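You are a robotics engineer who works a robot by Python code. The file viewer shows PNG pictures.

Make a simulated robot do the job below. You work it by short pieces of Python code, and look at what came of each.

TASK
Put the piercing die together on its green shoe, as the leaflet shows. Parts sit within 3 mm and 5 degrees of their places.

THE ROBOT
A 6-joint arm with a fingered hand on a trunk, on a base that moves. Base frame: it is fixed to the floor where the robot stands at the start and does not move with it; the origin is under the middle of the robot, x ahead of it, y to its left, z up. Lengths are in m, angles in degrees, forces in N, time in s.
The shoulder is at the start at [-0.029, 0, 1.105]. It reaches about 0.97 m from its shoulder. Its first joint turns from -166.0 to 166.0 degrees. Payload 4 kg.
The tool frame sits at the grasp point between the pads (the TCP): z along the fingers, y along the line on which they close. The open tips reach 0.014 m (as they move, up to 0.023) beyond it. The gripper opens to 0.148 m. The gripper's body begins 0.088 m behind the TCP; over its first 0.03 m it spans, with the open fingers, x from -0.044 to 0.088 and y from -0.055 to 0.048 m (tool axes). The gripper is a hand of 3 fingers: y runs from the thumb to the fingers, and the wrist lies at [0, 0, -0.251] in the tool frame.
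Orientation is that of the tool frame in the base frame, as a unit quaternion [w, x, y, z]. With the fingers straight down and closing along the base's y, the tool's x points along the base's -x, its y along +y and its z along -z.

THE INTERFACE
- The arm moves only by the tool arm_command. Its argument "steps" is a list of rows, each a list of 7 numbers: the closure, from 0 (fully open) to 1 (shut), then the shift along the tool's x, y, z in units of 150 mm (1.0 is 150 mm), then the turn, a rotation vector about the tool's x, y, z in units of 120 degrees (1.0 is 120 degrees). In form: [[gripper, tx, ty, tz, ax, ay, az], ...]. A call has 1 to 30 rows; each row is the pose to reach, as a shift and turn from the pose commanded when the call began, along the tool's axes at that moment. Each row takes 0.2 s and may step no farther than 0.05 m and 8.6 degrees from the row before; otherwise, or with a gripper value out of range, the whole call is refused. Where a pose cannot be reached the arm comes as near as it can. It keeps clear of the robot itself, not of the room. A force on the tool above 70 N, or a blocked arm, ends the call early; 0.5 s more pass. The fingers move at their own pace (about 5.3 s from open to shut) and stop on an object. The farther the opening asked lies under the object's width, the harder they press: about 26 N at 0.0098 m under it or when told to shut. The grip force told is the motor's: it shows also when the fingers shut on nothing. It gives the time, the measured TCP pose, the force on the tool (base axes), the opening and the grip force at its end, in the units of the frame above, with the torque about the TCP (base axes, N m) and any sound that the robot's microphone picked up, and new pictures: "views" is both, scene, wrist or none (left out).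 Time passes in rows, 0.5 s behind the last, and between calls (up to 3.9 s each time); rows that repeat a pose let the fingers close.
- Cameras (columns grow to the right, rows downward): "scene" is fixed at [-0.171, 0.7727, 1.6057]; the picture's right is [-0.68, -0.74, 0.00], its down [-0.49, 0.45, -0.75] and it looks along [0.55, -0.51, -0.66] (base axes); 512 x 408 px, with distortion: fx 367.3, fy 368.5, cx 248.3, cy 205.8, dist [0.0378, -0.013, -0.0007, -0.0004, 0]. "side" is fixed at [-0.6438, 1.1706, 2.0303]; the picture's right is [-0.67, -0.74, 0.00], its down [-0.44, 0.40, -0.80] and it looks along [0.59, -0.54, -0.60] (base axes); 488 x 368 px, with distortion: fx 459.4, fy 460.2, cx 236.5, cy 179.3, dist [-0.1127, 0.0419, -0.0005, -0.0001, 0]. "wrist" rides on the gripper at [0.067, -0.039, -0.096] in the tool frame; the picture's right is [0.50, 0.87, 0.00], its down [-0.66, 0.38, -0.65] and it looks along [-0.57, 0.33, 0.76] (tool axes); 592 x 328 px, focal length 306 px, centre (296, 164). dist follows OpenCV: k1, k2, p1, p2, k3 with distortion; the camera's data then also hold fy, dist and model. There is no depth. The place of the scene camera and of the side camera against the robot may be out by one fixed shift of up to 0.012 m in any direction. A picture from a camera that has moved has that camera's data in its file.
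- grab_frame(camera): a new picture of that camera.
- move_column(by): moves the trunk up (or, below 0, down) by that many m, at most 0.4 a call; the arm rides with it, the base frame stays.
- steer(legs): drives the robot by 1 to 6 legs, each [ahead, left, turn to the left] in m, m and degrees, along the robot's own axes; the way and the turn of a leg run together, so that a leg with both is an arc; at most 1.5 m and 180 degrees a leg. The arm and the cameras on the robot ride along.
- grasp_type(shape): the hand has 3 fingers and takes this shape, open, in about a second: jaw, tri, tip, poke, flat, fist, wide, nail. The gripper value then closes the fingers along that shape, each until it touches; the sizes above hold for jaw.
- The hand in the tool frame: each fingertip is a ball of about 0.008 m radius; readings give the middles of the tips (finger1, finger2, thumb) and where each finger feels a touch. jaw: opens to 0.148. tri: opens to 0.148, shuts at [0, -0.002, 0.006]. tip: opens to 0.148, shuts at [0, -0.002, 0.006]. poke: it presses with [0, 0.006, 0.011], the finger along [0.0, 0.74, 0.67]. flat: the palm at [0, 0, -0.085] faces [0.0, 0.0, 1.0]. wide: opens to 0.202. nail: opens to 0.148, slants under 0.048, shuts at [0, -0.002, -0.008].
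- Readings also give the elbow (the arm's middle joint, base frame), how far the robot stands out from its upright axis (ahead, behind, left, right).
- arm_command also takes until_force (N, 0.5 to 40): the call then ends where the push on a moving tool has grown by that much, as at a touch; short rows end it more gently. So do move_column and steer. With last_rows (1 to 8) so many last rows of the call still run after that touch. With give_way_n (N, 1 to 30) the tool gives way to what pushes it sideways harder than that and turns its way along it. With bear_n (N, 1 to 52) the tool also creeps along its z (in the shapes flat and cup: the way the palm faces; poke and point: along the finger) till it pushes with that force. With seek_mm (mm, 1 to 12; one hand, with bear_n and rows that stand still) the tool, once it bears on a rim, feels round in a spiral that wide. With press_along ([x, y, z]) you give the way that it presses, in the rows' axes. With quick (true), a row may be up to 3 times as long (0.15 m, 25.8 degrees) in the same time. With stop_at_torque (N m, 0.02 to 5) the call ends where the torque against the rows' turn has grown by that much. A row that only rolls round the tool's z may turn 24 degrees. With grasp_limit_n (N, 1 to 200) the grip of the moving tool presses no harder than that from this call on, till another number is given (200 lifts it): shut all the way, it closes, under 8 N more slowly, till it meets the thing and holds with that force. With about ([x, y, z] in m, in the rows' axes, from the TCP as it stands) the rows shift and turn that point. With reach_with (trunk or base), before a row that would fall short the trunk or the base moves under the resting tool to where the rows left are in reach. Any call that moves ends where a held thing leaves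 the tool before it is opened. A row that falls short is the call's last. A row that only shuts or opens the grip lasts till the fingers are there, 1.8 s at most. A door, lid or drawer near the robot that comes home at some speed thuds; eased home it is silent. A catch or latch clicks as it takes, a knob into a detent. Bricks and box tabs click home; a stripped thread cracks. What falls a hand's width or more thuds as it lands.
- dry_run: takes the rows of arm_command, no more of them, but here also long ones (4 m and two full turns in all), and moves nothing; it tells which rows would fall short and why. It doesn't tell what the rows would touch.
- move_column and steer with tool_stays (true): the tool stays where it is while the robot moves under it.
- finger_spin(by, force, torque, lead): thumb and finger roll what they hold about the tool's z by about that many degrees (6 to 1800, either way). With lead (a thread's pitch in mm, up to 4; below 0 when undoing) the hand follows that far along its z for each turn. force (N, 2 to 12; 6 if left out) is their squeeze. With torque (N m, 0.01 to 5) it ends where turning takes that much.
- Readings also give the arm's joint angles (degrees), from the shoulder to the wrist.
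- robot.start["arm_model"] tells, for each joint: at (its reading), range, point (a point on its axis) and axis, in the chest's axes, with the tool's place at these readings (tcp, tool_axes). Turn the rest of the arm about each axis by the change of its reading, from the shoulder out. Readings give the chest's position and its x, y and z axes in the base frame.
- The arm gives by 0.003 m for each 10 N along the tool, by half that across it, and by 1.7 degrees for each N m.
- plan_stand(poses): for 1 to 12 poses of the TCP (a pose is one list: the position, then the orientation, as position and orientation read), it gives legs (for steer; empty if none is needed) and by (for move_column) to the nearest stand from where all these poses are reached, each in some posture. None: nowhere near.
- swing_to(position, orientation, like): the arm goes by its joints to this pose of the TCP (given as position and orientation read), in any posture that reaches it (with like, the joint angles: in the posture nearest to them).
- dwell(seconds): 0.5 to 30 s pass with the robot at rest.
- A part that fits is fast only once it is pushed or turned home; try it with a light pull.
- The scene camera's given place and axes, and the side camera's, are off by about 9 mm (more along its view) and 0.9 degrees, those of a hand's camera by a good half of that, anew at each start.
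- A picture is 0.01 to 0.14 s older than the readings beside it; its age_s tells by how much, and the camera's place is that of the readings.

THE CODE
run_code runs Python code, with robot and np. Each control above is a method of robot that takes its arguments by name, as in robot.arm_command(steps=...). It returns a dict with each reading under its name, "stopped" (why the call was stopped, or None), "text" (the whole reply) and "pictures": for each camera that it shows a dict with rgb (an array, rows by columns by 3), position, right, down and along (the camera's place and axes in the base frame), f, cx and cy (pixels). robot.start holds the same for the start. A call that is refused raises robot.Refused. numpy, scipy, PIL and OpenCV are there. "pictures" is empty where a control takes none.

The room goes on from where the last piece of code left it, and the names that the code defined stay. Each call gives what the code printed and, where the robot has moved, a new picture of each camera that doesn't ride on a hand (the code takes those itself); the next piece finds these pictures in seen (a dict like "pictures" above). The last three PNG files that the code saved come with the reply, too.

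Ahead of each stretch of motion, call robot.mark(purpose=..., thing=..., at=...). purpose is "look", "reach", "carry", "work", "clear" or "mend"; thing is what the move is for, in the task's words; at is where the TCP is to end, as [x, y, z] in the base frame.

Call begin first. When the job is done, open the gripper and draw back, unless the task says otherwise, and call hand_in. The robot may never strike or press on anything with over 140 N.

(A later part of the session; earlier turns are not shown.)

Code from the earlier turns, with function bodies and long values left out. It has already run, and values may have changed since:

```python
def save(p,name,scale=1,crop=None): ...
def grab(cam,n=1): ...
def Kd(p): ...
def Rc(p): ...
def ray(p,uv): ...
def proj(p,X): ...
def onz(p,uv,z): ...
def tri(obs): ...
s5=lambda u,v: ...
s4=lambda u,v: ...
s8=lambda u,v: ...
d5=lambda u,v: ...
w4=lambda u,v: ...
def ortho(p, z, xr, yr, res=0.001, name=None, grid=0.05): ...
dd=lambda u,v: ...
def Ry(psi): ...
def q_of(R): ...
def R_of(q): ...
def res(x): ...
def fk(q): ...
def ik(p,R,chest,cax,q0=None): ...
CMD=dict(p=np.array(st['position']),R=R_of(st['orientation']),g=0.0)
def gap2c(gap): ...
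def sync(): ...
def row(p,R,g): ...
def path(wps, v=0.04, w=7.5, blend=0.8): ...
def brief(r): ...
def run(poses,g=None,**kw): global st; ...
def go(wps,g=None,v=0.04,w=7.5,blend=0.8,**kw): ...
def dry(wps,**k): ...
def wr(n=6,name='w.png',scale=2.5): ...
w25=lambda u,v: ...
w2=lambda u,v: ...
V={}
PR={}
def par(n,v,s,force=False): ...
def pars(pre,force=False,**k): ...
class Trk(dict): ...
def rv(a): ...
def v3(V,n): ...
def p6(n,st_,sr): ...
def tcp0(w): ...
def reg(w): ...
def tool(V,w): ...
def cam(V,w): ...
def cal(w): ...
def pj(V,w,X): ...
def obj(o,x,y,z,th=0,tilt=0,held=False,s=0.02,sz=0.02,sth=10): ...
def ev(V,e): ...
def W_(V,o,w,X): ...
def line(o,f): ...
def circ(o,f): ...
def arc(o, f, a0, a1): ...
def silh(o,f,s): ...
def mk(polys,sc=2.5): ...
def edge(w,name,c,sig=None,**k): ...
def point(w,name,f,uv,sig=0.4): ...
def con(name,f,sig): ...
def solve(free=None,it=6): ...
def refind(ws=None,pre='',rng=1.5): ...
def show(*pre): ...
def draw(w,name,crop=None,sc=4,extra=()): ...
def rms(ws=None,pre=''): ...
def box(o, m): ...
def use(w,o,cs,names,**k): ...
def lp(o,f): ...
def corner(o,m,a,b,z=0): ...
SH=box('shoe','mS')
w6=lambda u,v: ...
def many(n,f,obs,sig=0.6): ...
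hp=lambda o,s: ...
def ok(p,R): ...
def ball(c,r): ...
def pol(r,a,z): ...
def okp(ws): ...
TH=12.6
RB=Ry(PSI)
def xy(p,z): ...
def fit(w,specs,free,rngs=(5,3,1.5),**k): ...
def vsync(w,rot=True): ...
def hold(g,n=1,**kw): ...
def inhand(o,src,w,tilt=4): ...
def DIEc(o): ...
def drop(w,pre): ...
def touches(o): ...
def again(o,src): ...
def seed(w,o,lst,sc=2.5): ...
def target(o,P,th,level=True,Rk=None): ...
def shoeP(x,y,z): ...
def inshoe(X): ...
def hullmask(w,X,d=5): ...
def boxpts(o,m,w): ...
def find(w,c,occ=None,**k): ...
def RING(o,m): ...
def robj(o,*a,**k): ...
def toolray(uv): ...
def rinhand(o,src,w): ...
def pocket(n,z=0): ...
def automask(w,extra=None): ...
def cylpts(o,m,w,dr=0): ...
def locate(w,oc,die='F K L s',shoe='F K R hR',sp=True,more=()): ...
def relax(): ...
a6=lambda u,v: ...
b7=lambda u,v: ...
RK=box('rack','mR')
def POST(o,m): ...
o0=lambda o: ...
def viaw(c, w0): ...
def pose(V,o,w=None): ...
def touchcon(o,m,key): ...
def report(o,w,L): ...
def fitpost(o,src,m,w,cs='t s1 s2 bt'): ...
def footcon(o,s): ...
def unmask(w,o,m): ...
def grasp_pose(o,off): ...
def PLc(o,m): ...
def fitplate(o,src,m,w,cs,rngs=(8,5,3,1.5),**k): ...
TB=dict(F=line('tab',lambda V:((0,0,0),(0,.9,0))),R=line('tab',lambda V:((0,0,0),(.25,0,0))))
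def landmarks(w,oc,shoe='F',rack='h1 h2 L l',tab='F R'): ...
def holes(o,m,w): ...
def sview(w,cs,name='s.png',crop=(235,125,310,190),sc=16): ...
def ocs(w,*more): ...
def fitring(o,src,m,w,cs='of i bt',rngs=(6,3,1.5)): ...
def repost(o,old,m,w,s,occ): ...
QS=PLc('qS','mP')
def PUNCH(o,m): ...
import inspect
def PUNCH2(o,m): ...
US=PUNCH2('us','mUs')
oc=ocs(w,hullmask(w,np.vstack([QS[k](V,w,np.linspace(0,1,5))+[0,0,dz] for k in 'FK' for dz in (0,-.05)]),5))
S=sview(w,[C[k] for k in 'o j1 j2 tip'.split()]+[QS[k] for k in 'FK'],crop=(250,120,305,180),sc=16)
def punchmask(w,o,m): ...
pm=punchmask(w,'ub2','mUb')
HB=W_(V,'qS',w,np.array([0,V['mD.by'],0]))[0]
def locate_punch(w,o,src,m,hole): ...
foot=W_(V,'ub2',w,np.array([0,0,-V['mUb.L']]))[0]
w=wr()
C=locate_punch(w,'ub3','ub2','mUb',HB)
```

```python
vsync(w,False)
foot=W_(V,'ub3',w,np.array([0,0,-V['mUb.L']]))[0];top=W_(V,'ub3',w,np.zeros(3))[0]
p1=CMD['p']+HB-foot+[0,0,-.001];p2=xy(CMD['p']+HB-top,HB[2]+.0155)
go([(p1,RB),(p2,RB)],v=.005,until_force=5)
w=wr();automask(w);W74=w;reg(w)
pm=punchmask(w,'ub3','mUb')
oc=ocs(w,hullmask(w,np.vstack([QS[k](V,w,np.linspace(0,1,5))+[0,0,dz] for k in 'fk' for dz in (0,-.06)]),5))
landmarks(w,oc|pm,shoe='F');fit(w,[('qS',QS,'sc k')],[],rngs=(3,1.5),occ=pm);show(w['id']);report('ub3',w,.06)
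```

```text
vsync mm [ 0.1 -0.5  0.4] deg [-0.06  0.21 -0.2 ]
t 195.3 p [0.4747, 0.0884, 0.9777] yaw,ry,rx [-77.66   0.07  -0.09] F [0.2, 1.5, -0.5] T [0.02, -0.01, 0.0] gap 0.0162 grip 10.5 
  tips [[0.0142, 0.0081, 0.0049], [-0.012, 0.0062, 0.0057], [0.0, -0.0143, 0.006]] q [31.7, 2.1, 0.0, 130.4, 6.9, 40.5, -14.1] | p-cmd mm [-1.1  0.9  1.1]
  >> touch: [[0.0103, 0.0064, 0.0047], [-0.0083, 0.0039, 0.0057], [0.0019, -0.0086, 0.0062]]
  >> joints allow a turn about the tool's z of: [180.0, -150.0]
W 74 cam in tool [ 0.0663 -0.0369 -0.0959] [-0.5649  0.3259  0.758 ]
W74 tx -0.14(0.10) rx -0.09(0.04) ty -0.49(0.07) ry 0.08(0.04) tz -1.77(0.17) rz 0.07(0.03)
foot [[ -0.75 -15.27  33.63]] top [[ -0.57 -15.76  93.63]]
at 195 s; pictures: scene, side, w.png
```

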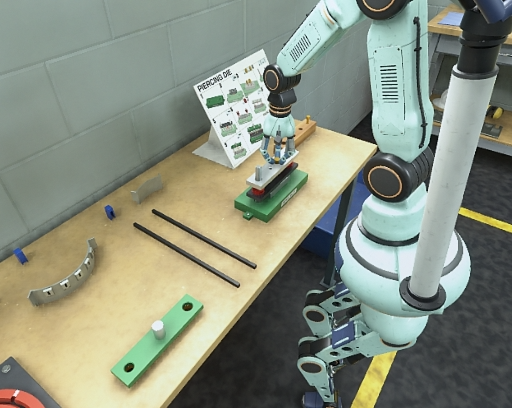

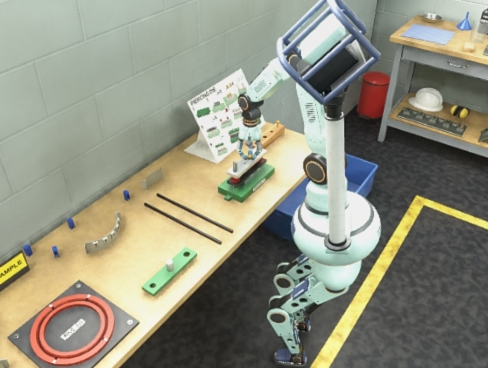

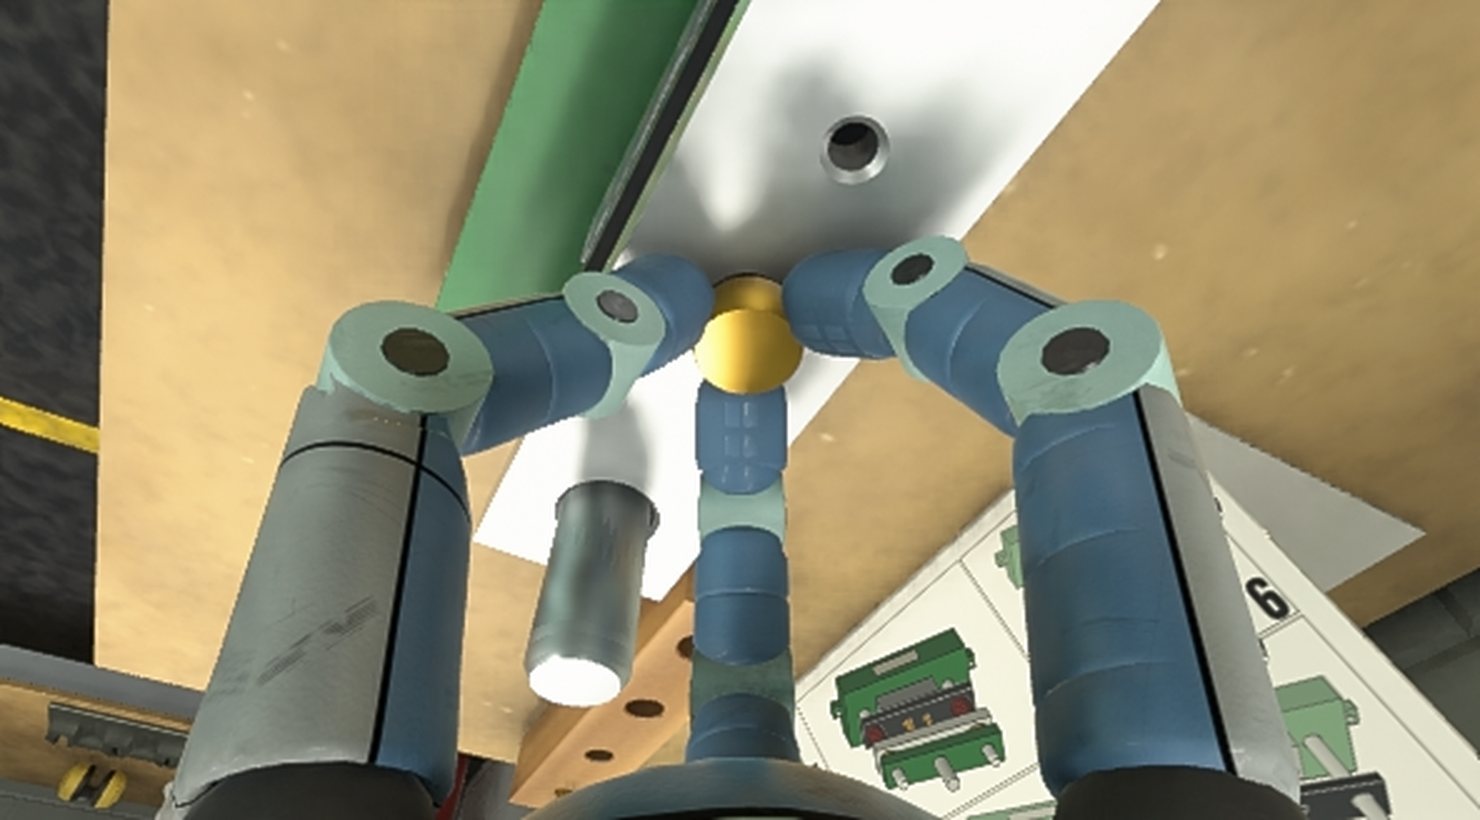

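```python
robot.mark(purpose='clear',thing='large punch',at=xy(CMD['p'],1.03).tolist())
hold(gap2c(.031))
w=wr();automask(w);W75=w;reg(w)
def seated(w,o,m,hole,other):
    robj(o,*(hole+[0,0,.010]),s=.0005,sz=.005);C=PUNCH2(o,m);unmask(w,o,m);pm=hullmask(w,cylpts(o,m,w),5)
    oc=ocs(w,hullmask(w,np.vstack([QS[k](V,w,np.linspace(0,1,5))+[0,0,dz] for k in 'fk' for dz in (0,-.06)]),5))
    landmarks(w,oc|pm,shoe='F');fit(w,[('qS',QS,other)],[],rngs=(3,1.5),occ=pm);show(w['id'])
    fit(w,[(o,C,'o')],[o],rngs=(8,4,1.5));print('head top',inshoe(v3(V,o+'.')),'hole',inshoe(hole));rms([w],o)
    draw(w,'a.png',(220,20,380,200),6);return C
CUB=seated(w,'ubS','mUb',HB,'sc k')
```

```text
t 196.5 p [0.4747, 0.0883, 0.9778] yaw,ry,rx [-77.66   0.07  -0.09] F [1.2, -0.2, -0.7] T [0.0, 0.02, -0.01] gap 0.0322 grip 0.0 
  tips [[0.0214, 0.0122, 0.0055], [-0.021, 0.0128, 0.006], [-0.0001, -0.0245, 0.0051]] q [31.7, 2.1, 0.0, 130.4, 6.9, 40.4, -14.1] | p-cmd mm [-1.1  0.8  1.2]
  >> mean force: [-0.02, -0.02, 0.3]
  >> joints allow a turn about the tool's z of: [180.0, -150.0]
W 75 cam in tool [ 0.0663 -0.037  -0.0958] [-0.5652  0.3265  0.7576]
W75 tx 0.15(0.10) rx -0.01(0.04) ty -0.15(0.08) ry 0.03(0.04) tz -1.43(0.17) rz 0.05(0.04)
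head top [ -0.19 -16.08  89.14] hole [ -0.31 -16.35  79.08]
W75 ubS:o -0.02/0.41
at 197 s; pictures: scene, side, w.png, a.png
```

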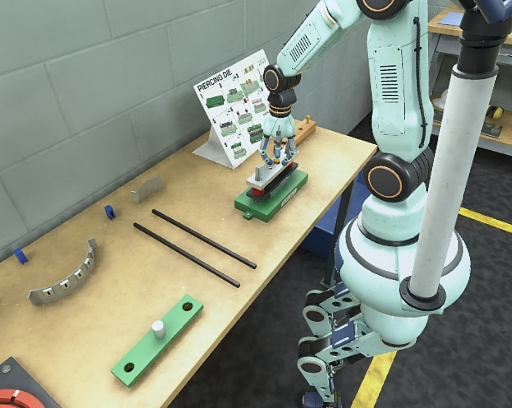

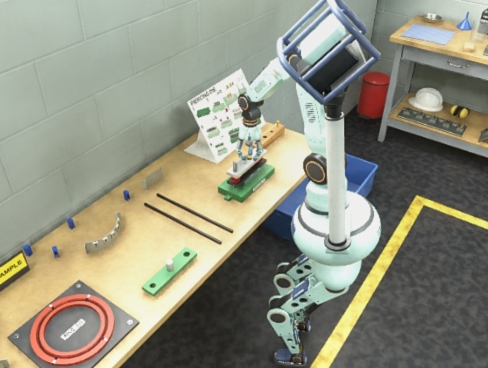

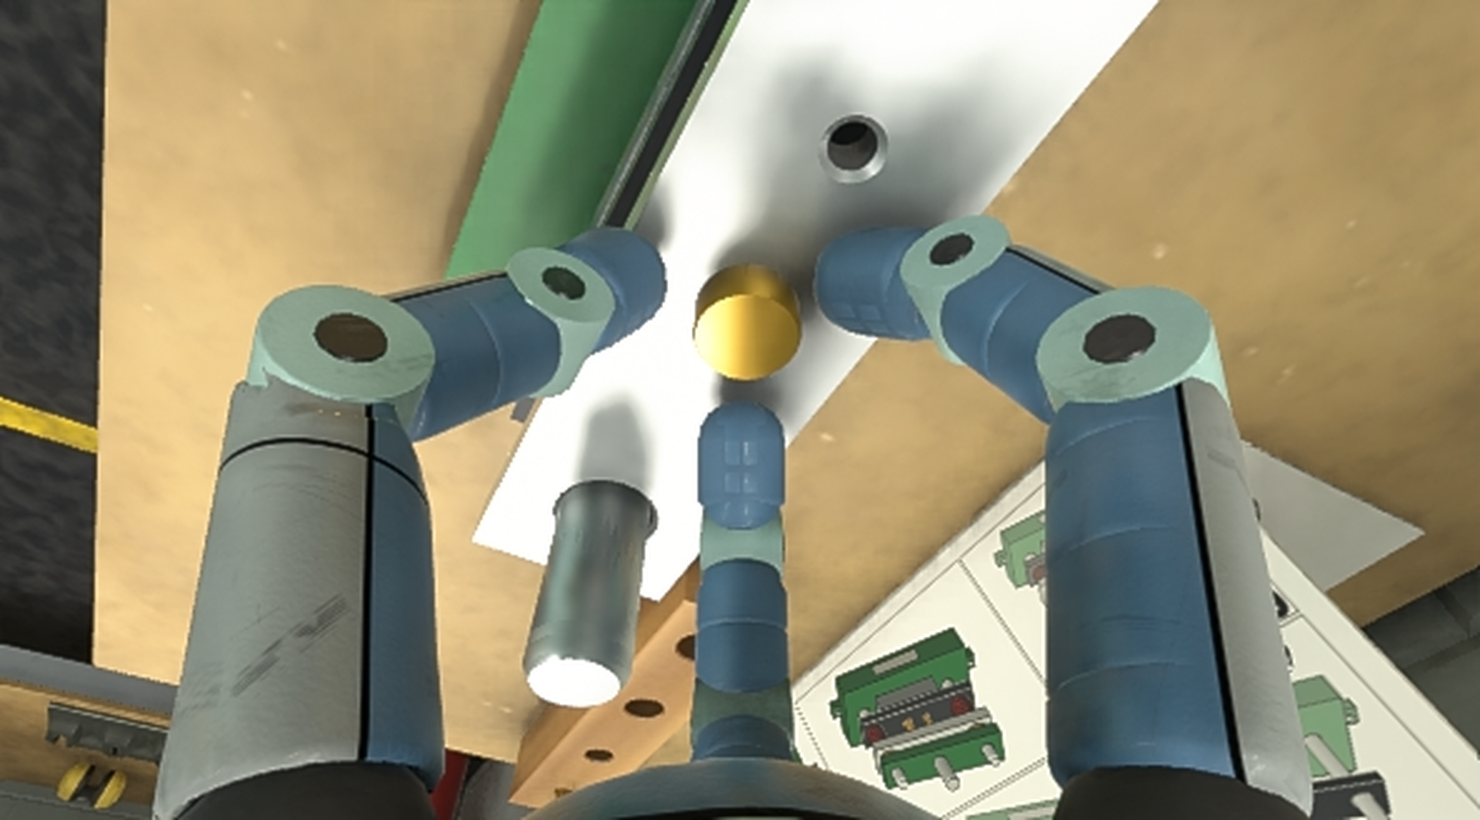

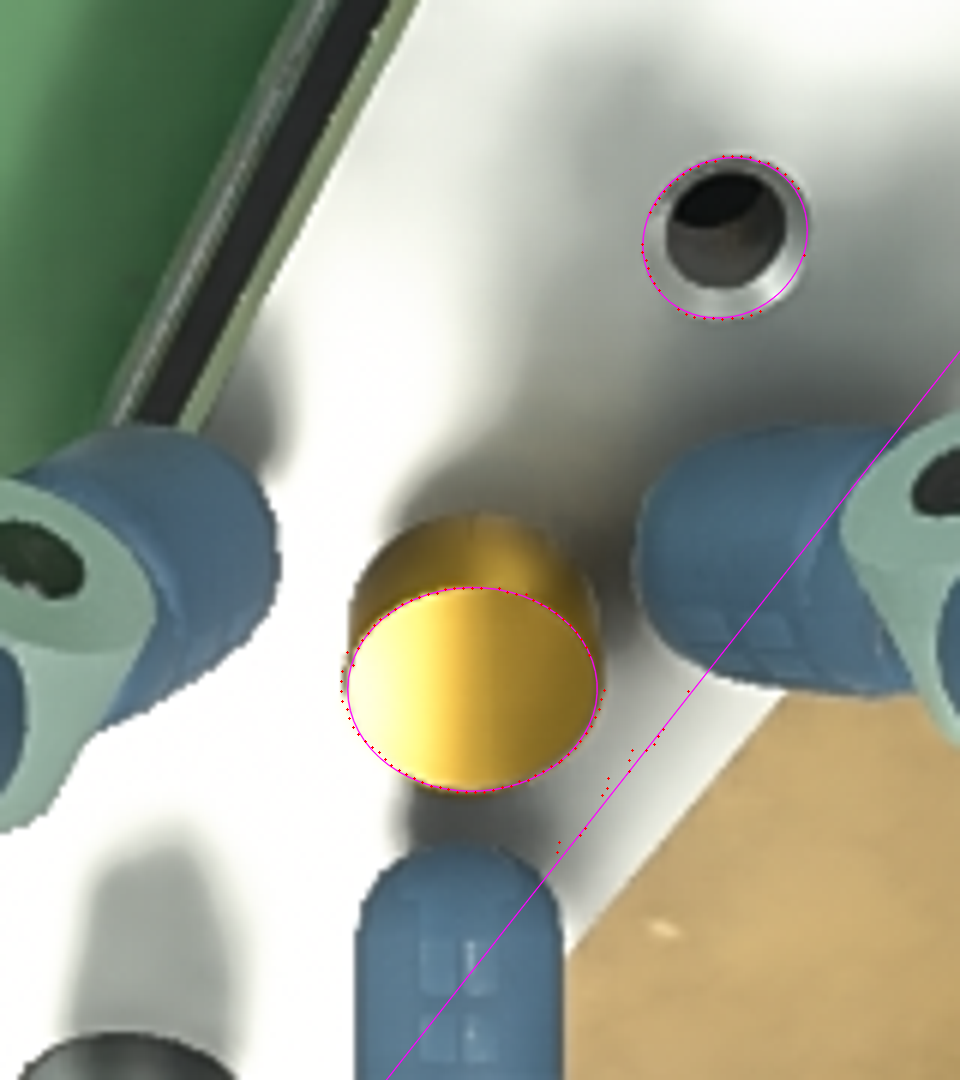

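```python
for x in (W74,W75): drop(x,'qS:k')
fit(w,[('qS',QS,'sc K')],[],rngs=(3,1.5));fit(w,[('ubS',CUB,'o')],['ubS'],rngs=(1.5,));print(inshoe(v3(V,'ubS.')))
vsync(w,False)
p0=CMD['p'].copy();Ps=v3(V,'us.')
wps=[(xy(p0,1.05),RB),(np.array([.625,-.20,1.03]),RB),(Ps+[0,0,.032],RB)]
print(okp(wps))
robot.mark(purpose='reach',thing='small punch',at=(Ps+[0,0,.002]).tolist())
P=path(wps,v=.036,blend=.7);print(np.round([p for p,R in P][:6],3))
run(P)
w=wr();automask(w);W76=w;reg(w)
for r in (4,2):
    use(w,'rack',RK,'f K',rng=r);use(w,'tab',TB,'F R',rng=r);solve([w['id']+'.'])
unmask(w,'us','mUs')
fit(w,[('us',US,'o m')],[],rngs=(4,2,1.5));show(w['id']);rms([w]);print(tool(V,w)[0]-Ps)
draw(w,'a.png',(220,20,380,200),6)
```

```text
[ -0.23 -16.16  88.92]
vsync mm [-0.1  0.6 -0.6] deg [-0.11  0.16 -0.17]
every row is in reach
[[ 0.476  0.088  0.988]
 [ 0.476  0.088  1.017]
 [ 0.481  0.078  1.042]
 [ 0.494  0.053  1.047]
 [ 0.51   0.022  1.045]
 [ 0.526 -0.01   1.043]]
t 200.2 p [0.659, -0.2744, 0.9538] yaw,ry,rx [-77.66   0.16  -0.02] F [0.7, 0.5, 0.0] T [0.04, 0.02, 0.01] gap 0.0313 grip 0.0 
  tips [[0.0214, 0.0122, 0.0055], [-0.0204, 0.012, 0.0056], [-0.0003, -0.0231, 0.0063]] q [68.2, 44.7, 0.0, 69.0, 8.9, 63.5, -49.4] | p-cmd mm [-1.2  0.2  1.6]
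  >> joints allow a turn about the tool's z of: [220.0, -120.0]
W 76 cam in tool [ 0.0661 -0.0369 -0.0964] [-0.5657  0.3265  0.7572]
W76 tx 1.26(0.14) rx -0.08(0.06) ty -0.04(0.13) ry 0.02(0.06) tz -0.25(0.27) rz 0.11(0.05)
W76 rack:f 0.08/0.10; W76 rack:K -0.14/0.50; W76 tab:R 0.00/0.47; W76 us:o -0.00/0.34; W76 us:m -0.00/0.10
[0.001  0.0001 0.0336]
at 200 s; pictures: scene, side, w.png, a.png
```

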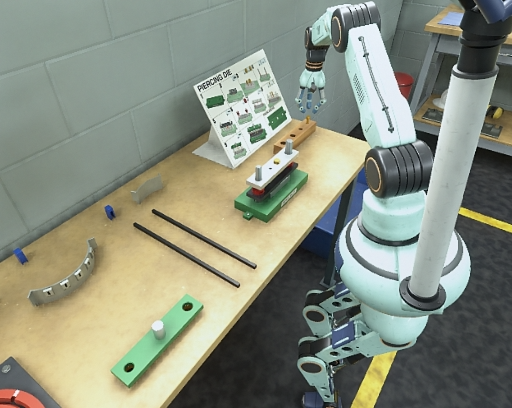

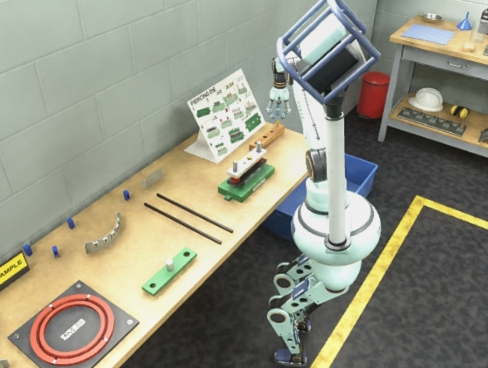

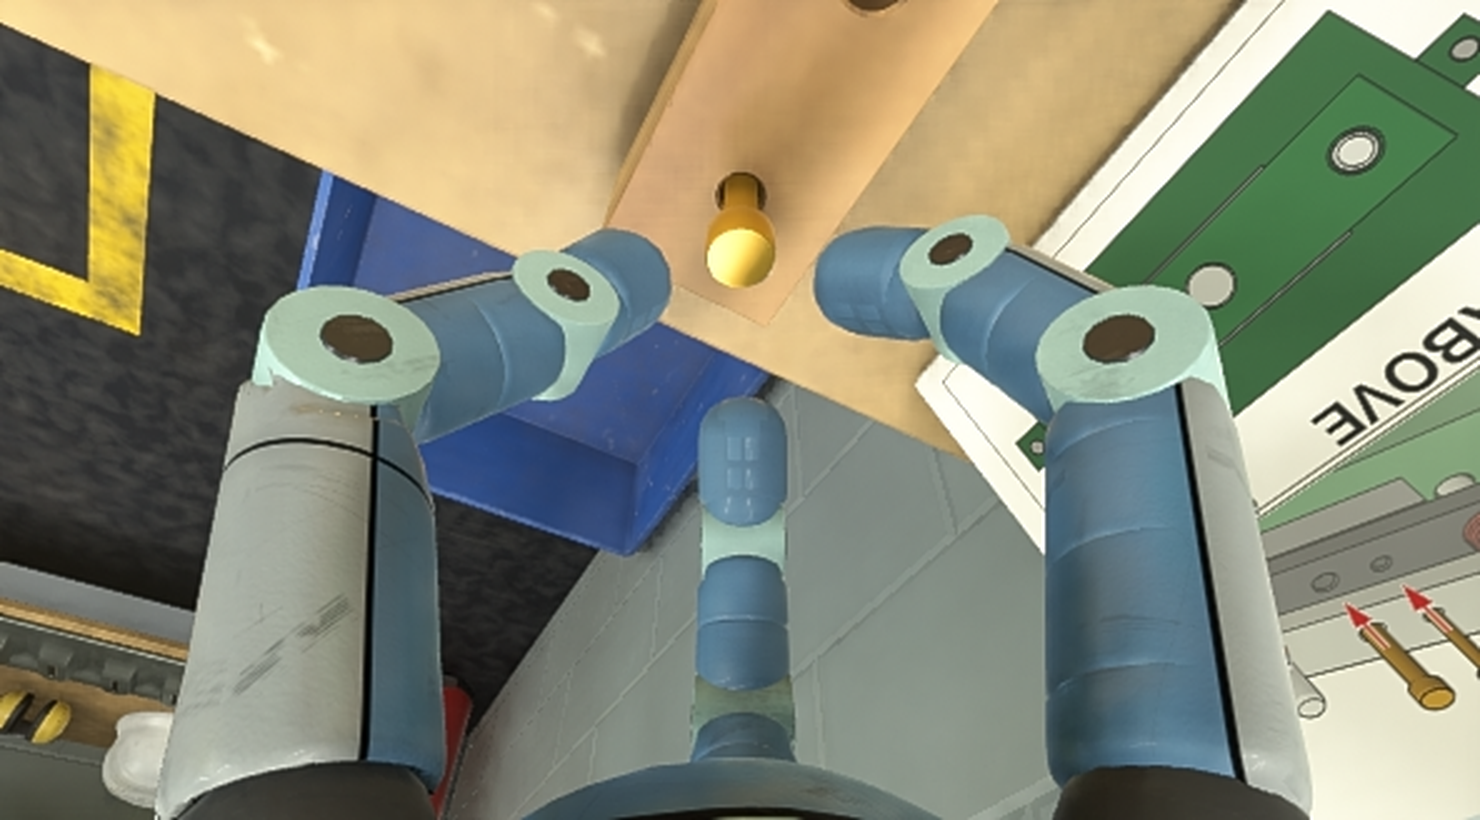

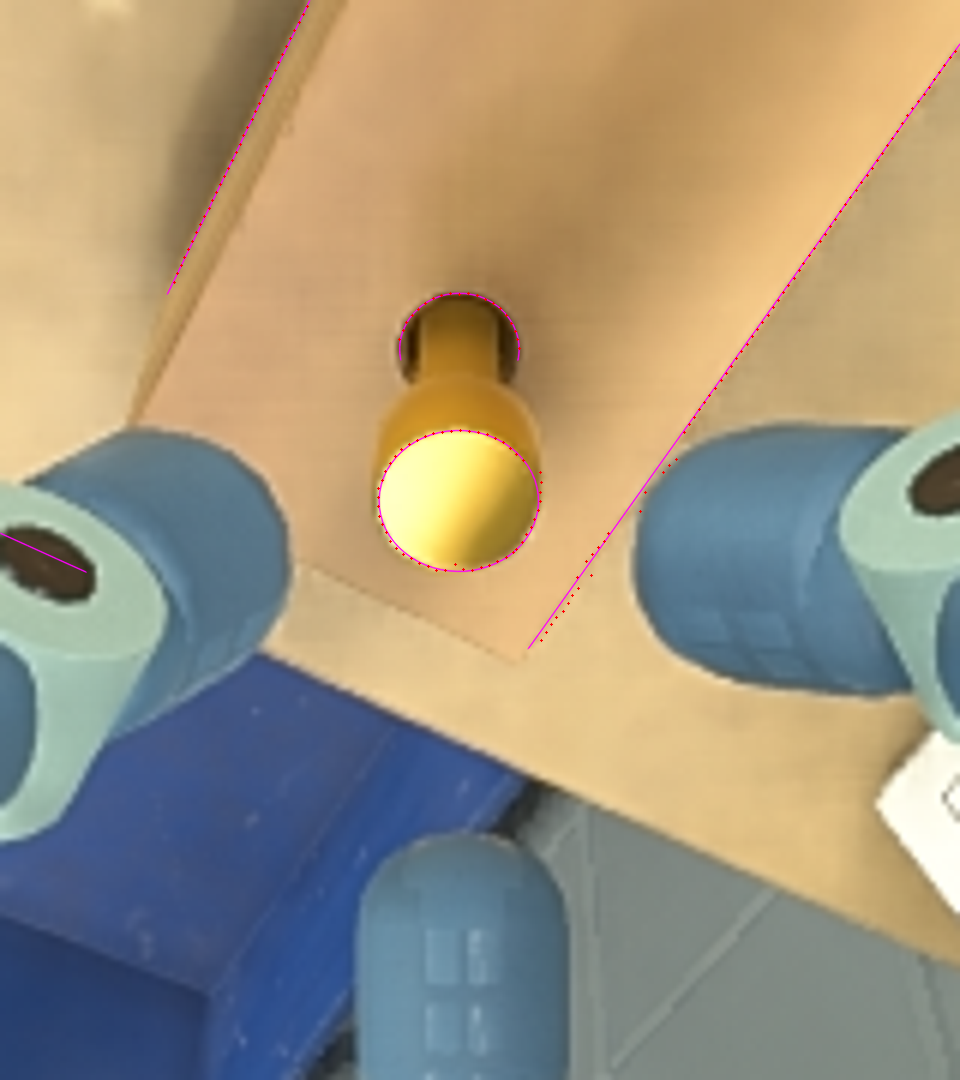

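```python
vsync(w,False)
go([(Ps+[0,0,.0025],RB)],v=.012)
hold(1.0,grasp_limit_n=9)
w=wr();automask(w);W77=w;reg(w)
for r in (4,2):
    use(w,'rack',RK,'f K',rng=r);use(w,'tab',TB,'F R',rng=r);solve([w['id']+'.'])
show(w['id']);print(tool(V,w)[0]-Ps)
par('mUs.L',V['mUb.L'],0,True)
rinhand('us1','us',w);unmask(w,'us1','mUs');C=PUNCH2('us1','mUs');touchcon('us1','mUs','tus1')
fit(w,[('us1',C,'o')],['us1'],rngs=(5,2,1.5));show('us1');touches('us1');draw(w,'a.png',(220,20,380,200),6,[US['m']])
```

```text
vsync mm [1.  0.1 1.6] deg [-0.07  0.21 -0.15]
t 201.5 p [0.6586, -0.2749, 0.9213] yaw,ry,rx [-77.66   0.07  -0.09] F [0.0, -0.1, -0.1] T [0.05, 0.02, 0.0] gap 0.0313 grip 0.1 
  tips [[0.0214, 0.0122, 0.0055], [-0.0204, 0.012, 0.0056], [-0.0003, -0.0231, 0.0063]] q [67.9, 46.7, 0.0, 70.6, 9.1, 59.8, -49.7] | p-cmd mm [-1.6 -0.3 -1.4]
  >> joints allow a turn about the tool's z of: [220.0, -120.0]
t 203.2 p [0.6586, -0.275, 0.9215] yaw,ry,rx [-77.66   0.07  -0.09] F [1.5, 0.5, 0.6] T [0.02, -0.01, 0.01] gap 0.0126 grip 9.1 
  tips [[0.0129, 0.0067, 0.0048], [-0.0109, 0.0061, 0.0056], [0.0011, -0.011, 0.0045]] q [67.9, 46.7, 0.0, 70.7, 9.1, 59.8, -49.7] | p-cmd mm [-1.6 -0.4 -1.2]
  >> mean force: [0.06, -0.03, -0.07]
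  >> touch: [[0.0077, 0.0036, 0.0048], [-0.0065, 0.0049, 0.0048], [0.0014, -0.0066, 0.005]]
  >> joints allow a turn about the tool's z of: [220.0, -120.0]
W 77 cam in tool [ 0.0669 -0.037  -0.0974] [-0.5637  0.327   0.7585]
W77 tx 0.69(0.14) rx -0.04(0.07) ty -0.75(0.31) ry 0.01(0.08) tz 0.08(0.24) rz 0.06(0.06)
[-0.0001 -0.0007  0.0021]
us1 x 1.56(0.23) y 0.51(0.38) z -0.88(0.59) rx 0.12(1.29) ry 1.49(1.55)
touch in part frame mm [[2.1, 7.2, -3.9], [3.4, -7.0, -3.8], [-8.1, 0.9, -4.3]]
at 203 s; pictures: scene, side, w.png, a.png
```

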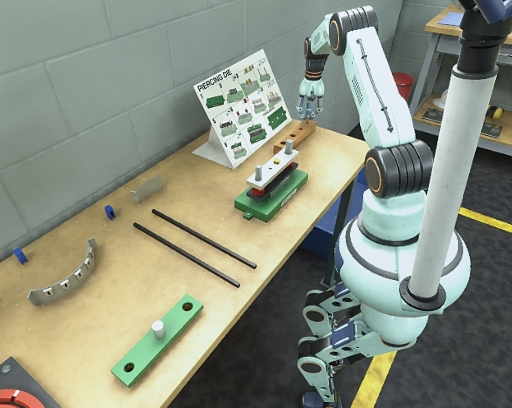

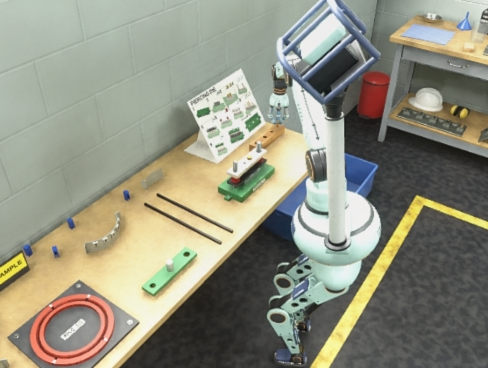

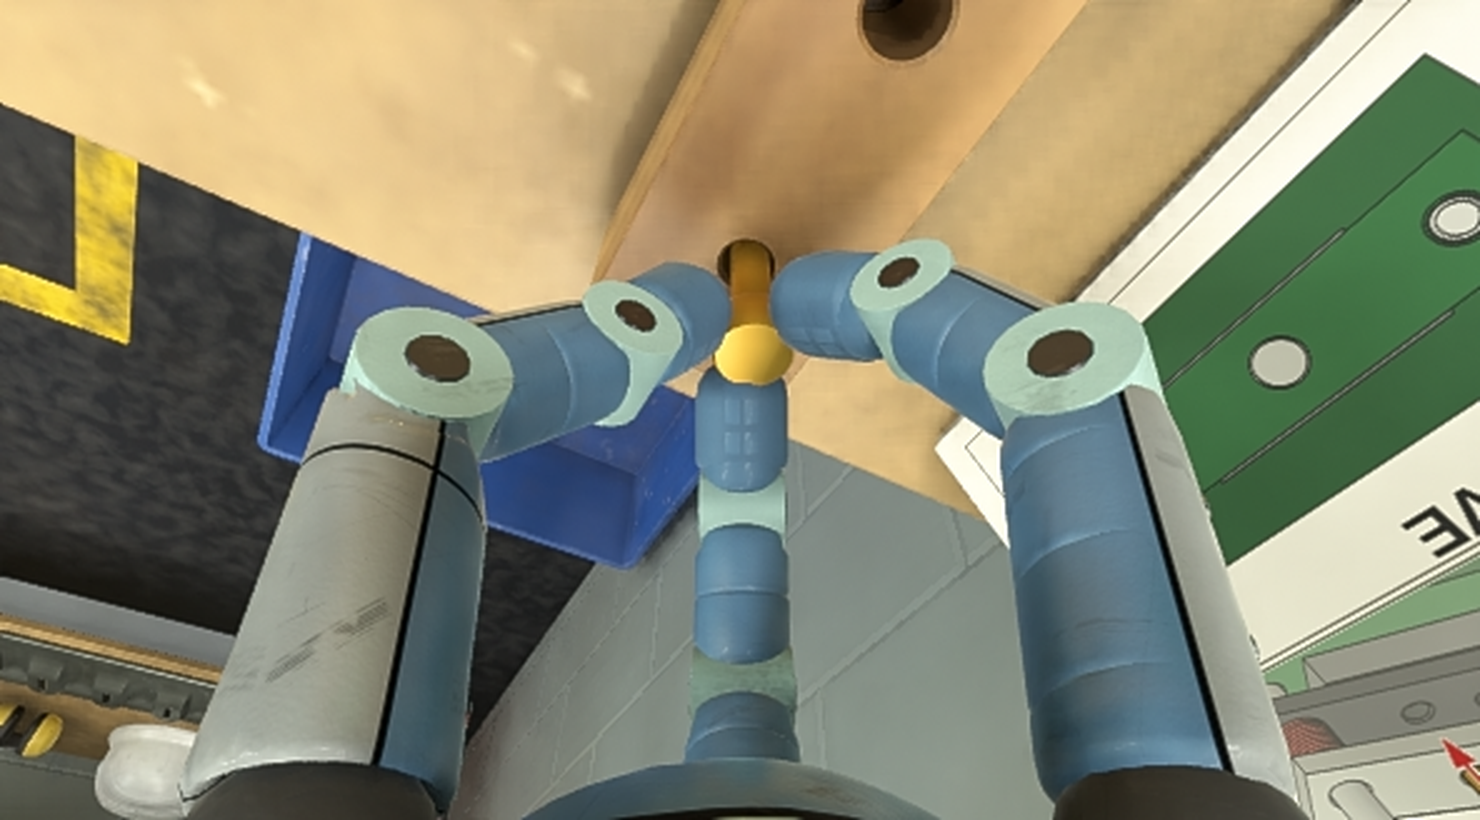

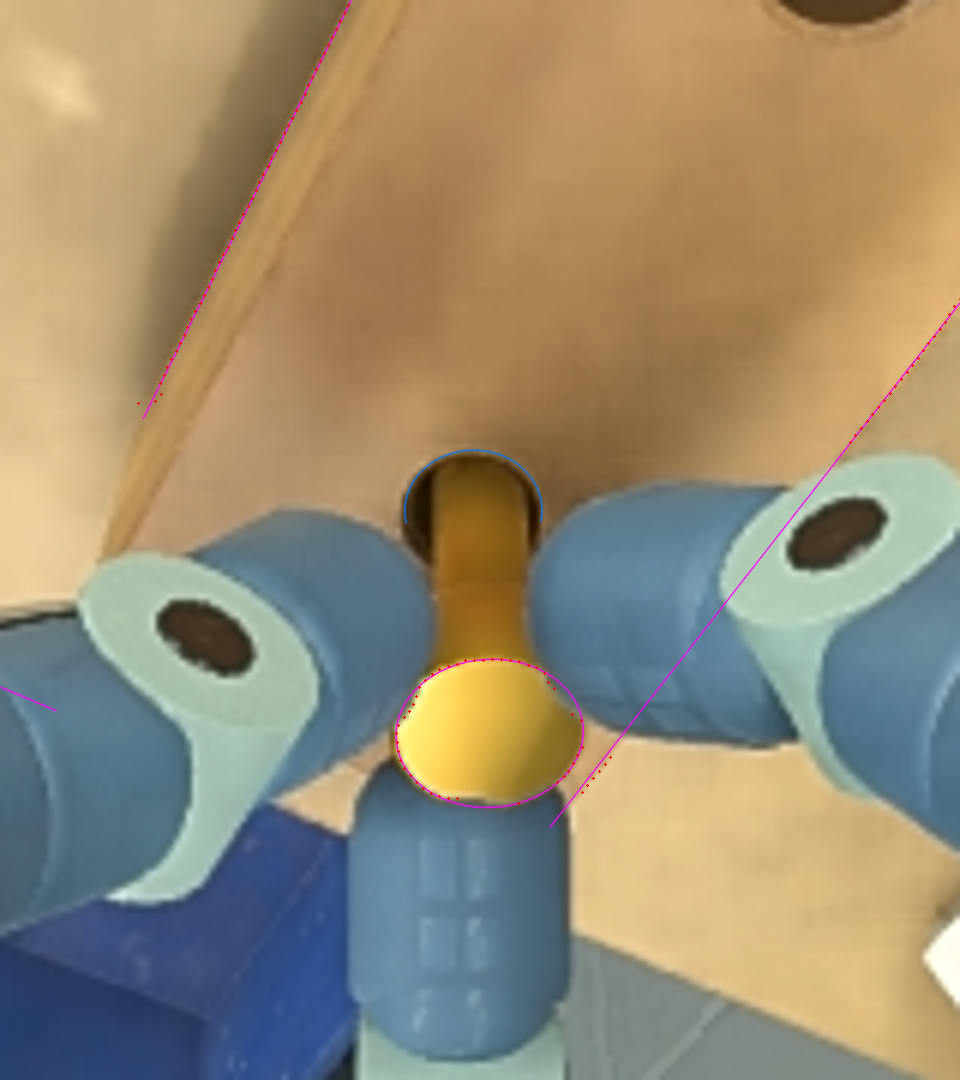

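```python
vsync(w,False)
p0=CMD['p'].copy()
HS=W_(V,'qS',w,np.array([0,V['mD.sy'],0]))[0]
robot.mark(purpose='carry',thing='small punch',at=(HS+[0,0,.015]).tolist())
P=path([(p0+[0,0,.05],RB)],v=.014)[:-2];
CM=dict(CMD);CMD['p']=P[-1][0]
P2=path([(p0+[0,0,.10],RB),(np.array([.55,.08,1.05]),RB),(xy(HS,1.038),RB)],v=.03,blend=.9)
CMD.update(CM);P=P+P2
print(np.round([p for p,R in P][-8:],3),len(P))
run(P)
w=wr();automask(w);W78=w;reg(w)
par('mUs.rs',.004,.0003,True)
C=locate_punch(w,'us2','us1','mUs',HS)
S=sview(w,[C[k] for k in 'o j1 j2 tip'.split()]+[QS[k] for k in ['K','sc']],crop=(245,120,300,180),sc=14)
```

```text
vsync mm [-0.1 -0.7 -0.4] deg [-0.03  0.11 -0.2 ]
[[0.574 0.002 1.044]
 [0.565 0.031 1.046]
 [0.555 0.058 1.048]
 [0.54  0.08  1.048]
 [0.517 0.097 1.045]
 [0.492 0.11  1.042]
 [0.475 0.12  1.039]
 [0.467 0.124 1.038]] 24
t 208.5 p [0.4661, 0.1246, 1.0398] yaw,ry,rx [-77.66   0.07  -0.09] F [1.2, -0.6, -0.4] T [-0.01, -0.01, -0.01] gap 0.0122 grip 8.8 
  tips [[0.0129, 0.0067, 0.0048], [-0.0109, 0.0061, 0.0056], [0.0011, -0.011, 0.0045]] q [26.1, -5.3, 0.0, 126.4, 4.8, 51.3, -6.2] | p-cmd mm [-1.3  1.1  1.8]
  >> touch: [[0.0078, 0.0046, 0.0049], [-0.0066, 0.0051, 0.0054], [0.0018, -0.0062, 0.0049]]
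  >> joints allow a turn about the tool's z of: [180.0, -160.0]
W 78 cam in tool [ 0.0659 -0.0369 -0.0933] [-0.565   0.3274  0.7574]
W78 tx -0.41(0.15) rx -0.01(0.04) ty -0.59(0.12) ry -0.20(0.04) tz -0.21(0.20) rz -0.04(0.04)
us2 x 1.78(0.18) y 0.29(0.27) z -1.23(0.42) rx 0.42(0.15) ry 1.45(0.14)
touch in part frame mm [[2.9, 7.5, -3.7], [3.4, -6.9, -4.0], [-7.9, 1.5, -3.9]]
W78 shoe:F 0.05/0.25; W78 shoe:K 0.08/0.18; W78 rack:h1 0.01/0.19; W78 rack:h2 -0.15/0.27; W78 rack:L 0.20/0.25; W78 rack:l 0.09/0.16; W78 tab:F 0.08/0.21; W78 tab:R 0.02/0.08; W78 qS:sc 0.30/0.34; W78 us2:o -0.01/0.51; W78 us2:j1 -0.27/0.48; W78 us2:j2 0.36/0.40; W78 us2:tip -0.01/0.48
foot [[-0.9  20.82 94.45]] top [[  0.55  20.46 155.06]]
hole [-0.53 19.63 78.96]
at 208 s; pictures: scene, side, w.png, a.png, s.png
```

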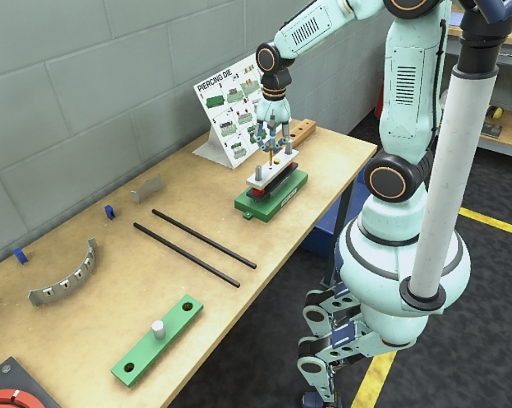

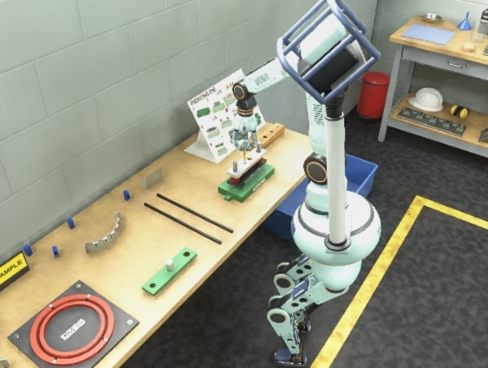

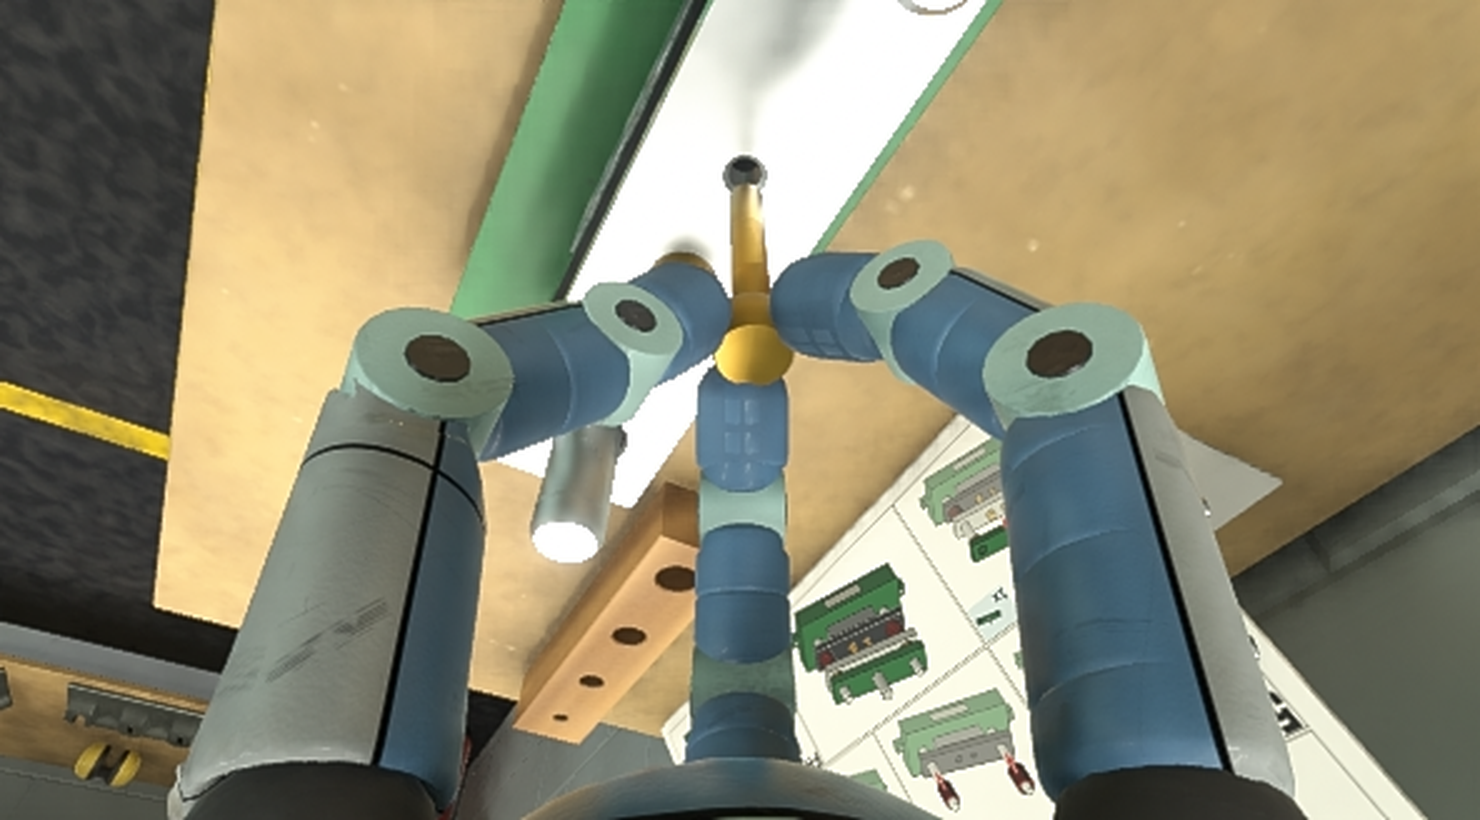

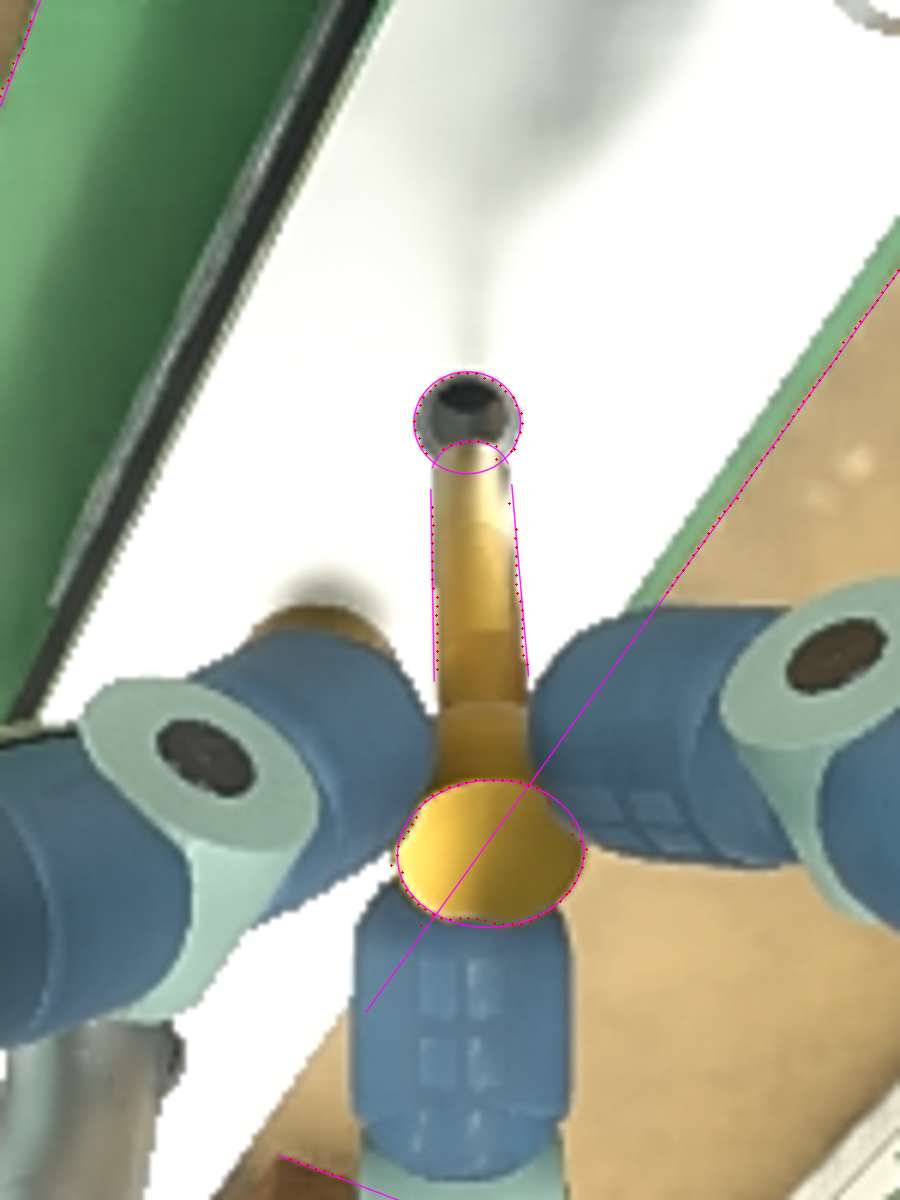

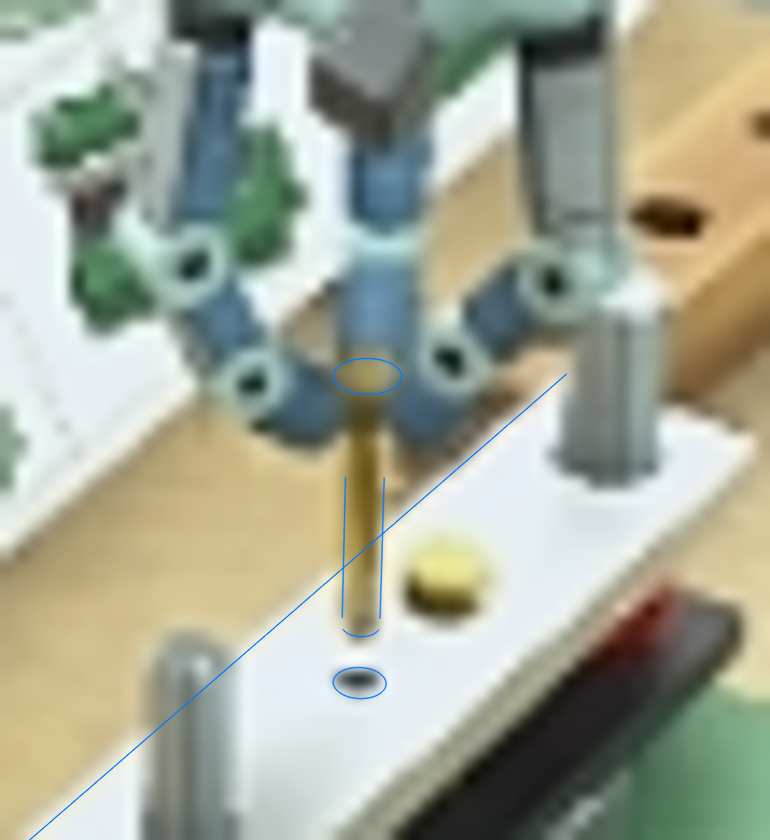

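```python
fit(w,[('us2',C,'o j1 j2 tip')],['us2','mUs'],rngs=(1.5,1.5),thr=3);show('us2','mUs');report('us2',w,V['mUs.L'])
par('mUs.rs',V['mUs.rs'],0,True)
vsync(w,False)
pt,Rt=target('us2',HS+[0,0,.004+V['mUs.L']],TH)
print(pt,np.degrees((Rt*RB.inv()).as_rotvec()))
go([(pt,Rt)],v=.007)
w=wr();automask(w);W79=w;reg(w)
C=locate_punch(w,'us3','us2','mUs',HS)
```

```text
us2 x 1.76(0.18) y 0.41(0.27) z -1.10(0.42) rx 0.44(0.15) ry 1.57(0.13)
mUs rs 3.87(0.04) rh 5.97(0.05)
foot [[-1.04 20.95 94.59]] top [[  0.53  20.58 155.2 ]]
vsync mm [-0.8  0.4  0.3] deg [-0.07 -0.09 -0.26]
[0.4658 0.1227 1.0267] [-0.0843 -1.6229  0.    ]
t 209.7 p [0.4652, 0.1227, 1.0277] yaw,ry,rx [-77.66  -1.48  -0.17] F [0.4, 0.1, -0.2] T [-0.04, 0.01, 0.01] gap 0.0122 grip 9.3 
  tips [[0.0129, 0.0067, 0.0048], [-0.0109, 0.0061, 0.0056], [0.0011, -0.011, 0.0045]] q [25.8, -5.3, 0.0, 128.8, 4.5, 47.4, -5.8] | p-cmd mm [-0.6 -0.   1. ]
  >> touch: [[0.0087, 0.004, 0.0043], [-0.0055, 0.0043, 0.0053], [0.001, -0.0054, 0.0047]]
  >> joints allow a turn about the tool's z of: [180.0, -160.0]
W 79 cam in tool [ 0.0679 -0.0366 -0.0957] [-0.5664  0.3267  0.7566]
W79 tx -0.76(0.15) rx 0.18(0.04) ty -0.39(0.12) ry -0.06(0.04) tz -0.32(0.20) rz -0.09(0.04)
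us3 x 1.67(0.18) y 0.56(0.27) z -0.85(0.41) rx 0.47(0.15) ry 1.49(0.13)
touch in part frame mm [[2.4, 8.1, -3.5], [2.7, -6.1, -4.3], [-7.0, 0.4, -4.0]]
W79 shoe:F 0.09/0.26; W79 shoe:K 0.29/0.30; W79 rack:h1 0.03/0.31; W79 rack:h2 -0.15/0.39; W79 rack:L 0.11/0.15; W79 rack:l 0.11/0.12; W79 tab:F -0.09/0.24; W79 tab:R 0.14/0.18; W79 qS:sc 0.51/0.63; W79 us3:o 0.01/0.52; W79 us3:j1 -0.15/0.25; W79 us3:j2 0.17/0.28; W79 us3:tip -0.02/0.11
foot [[-0.99 20.44 83.9 ]] top [[ -1.    20.27 144.53]]
hole [-0.53 19.63 78.96]
at 210 s; pictures: scene, side, w.png, a.png
```

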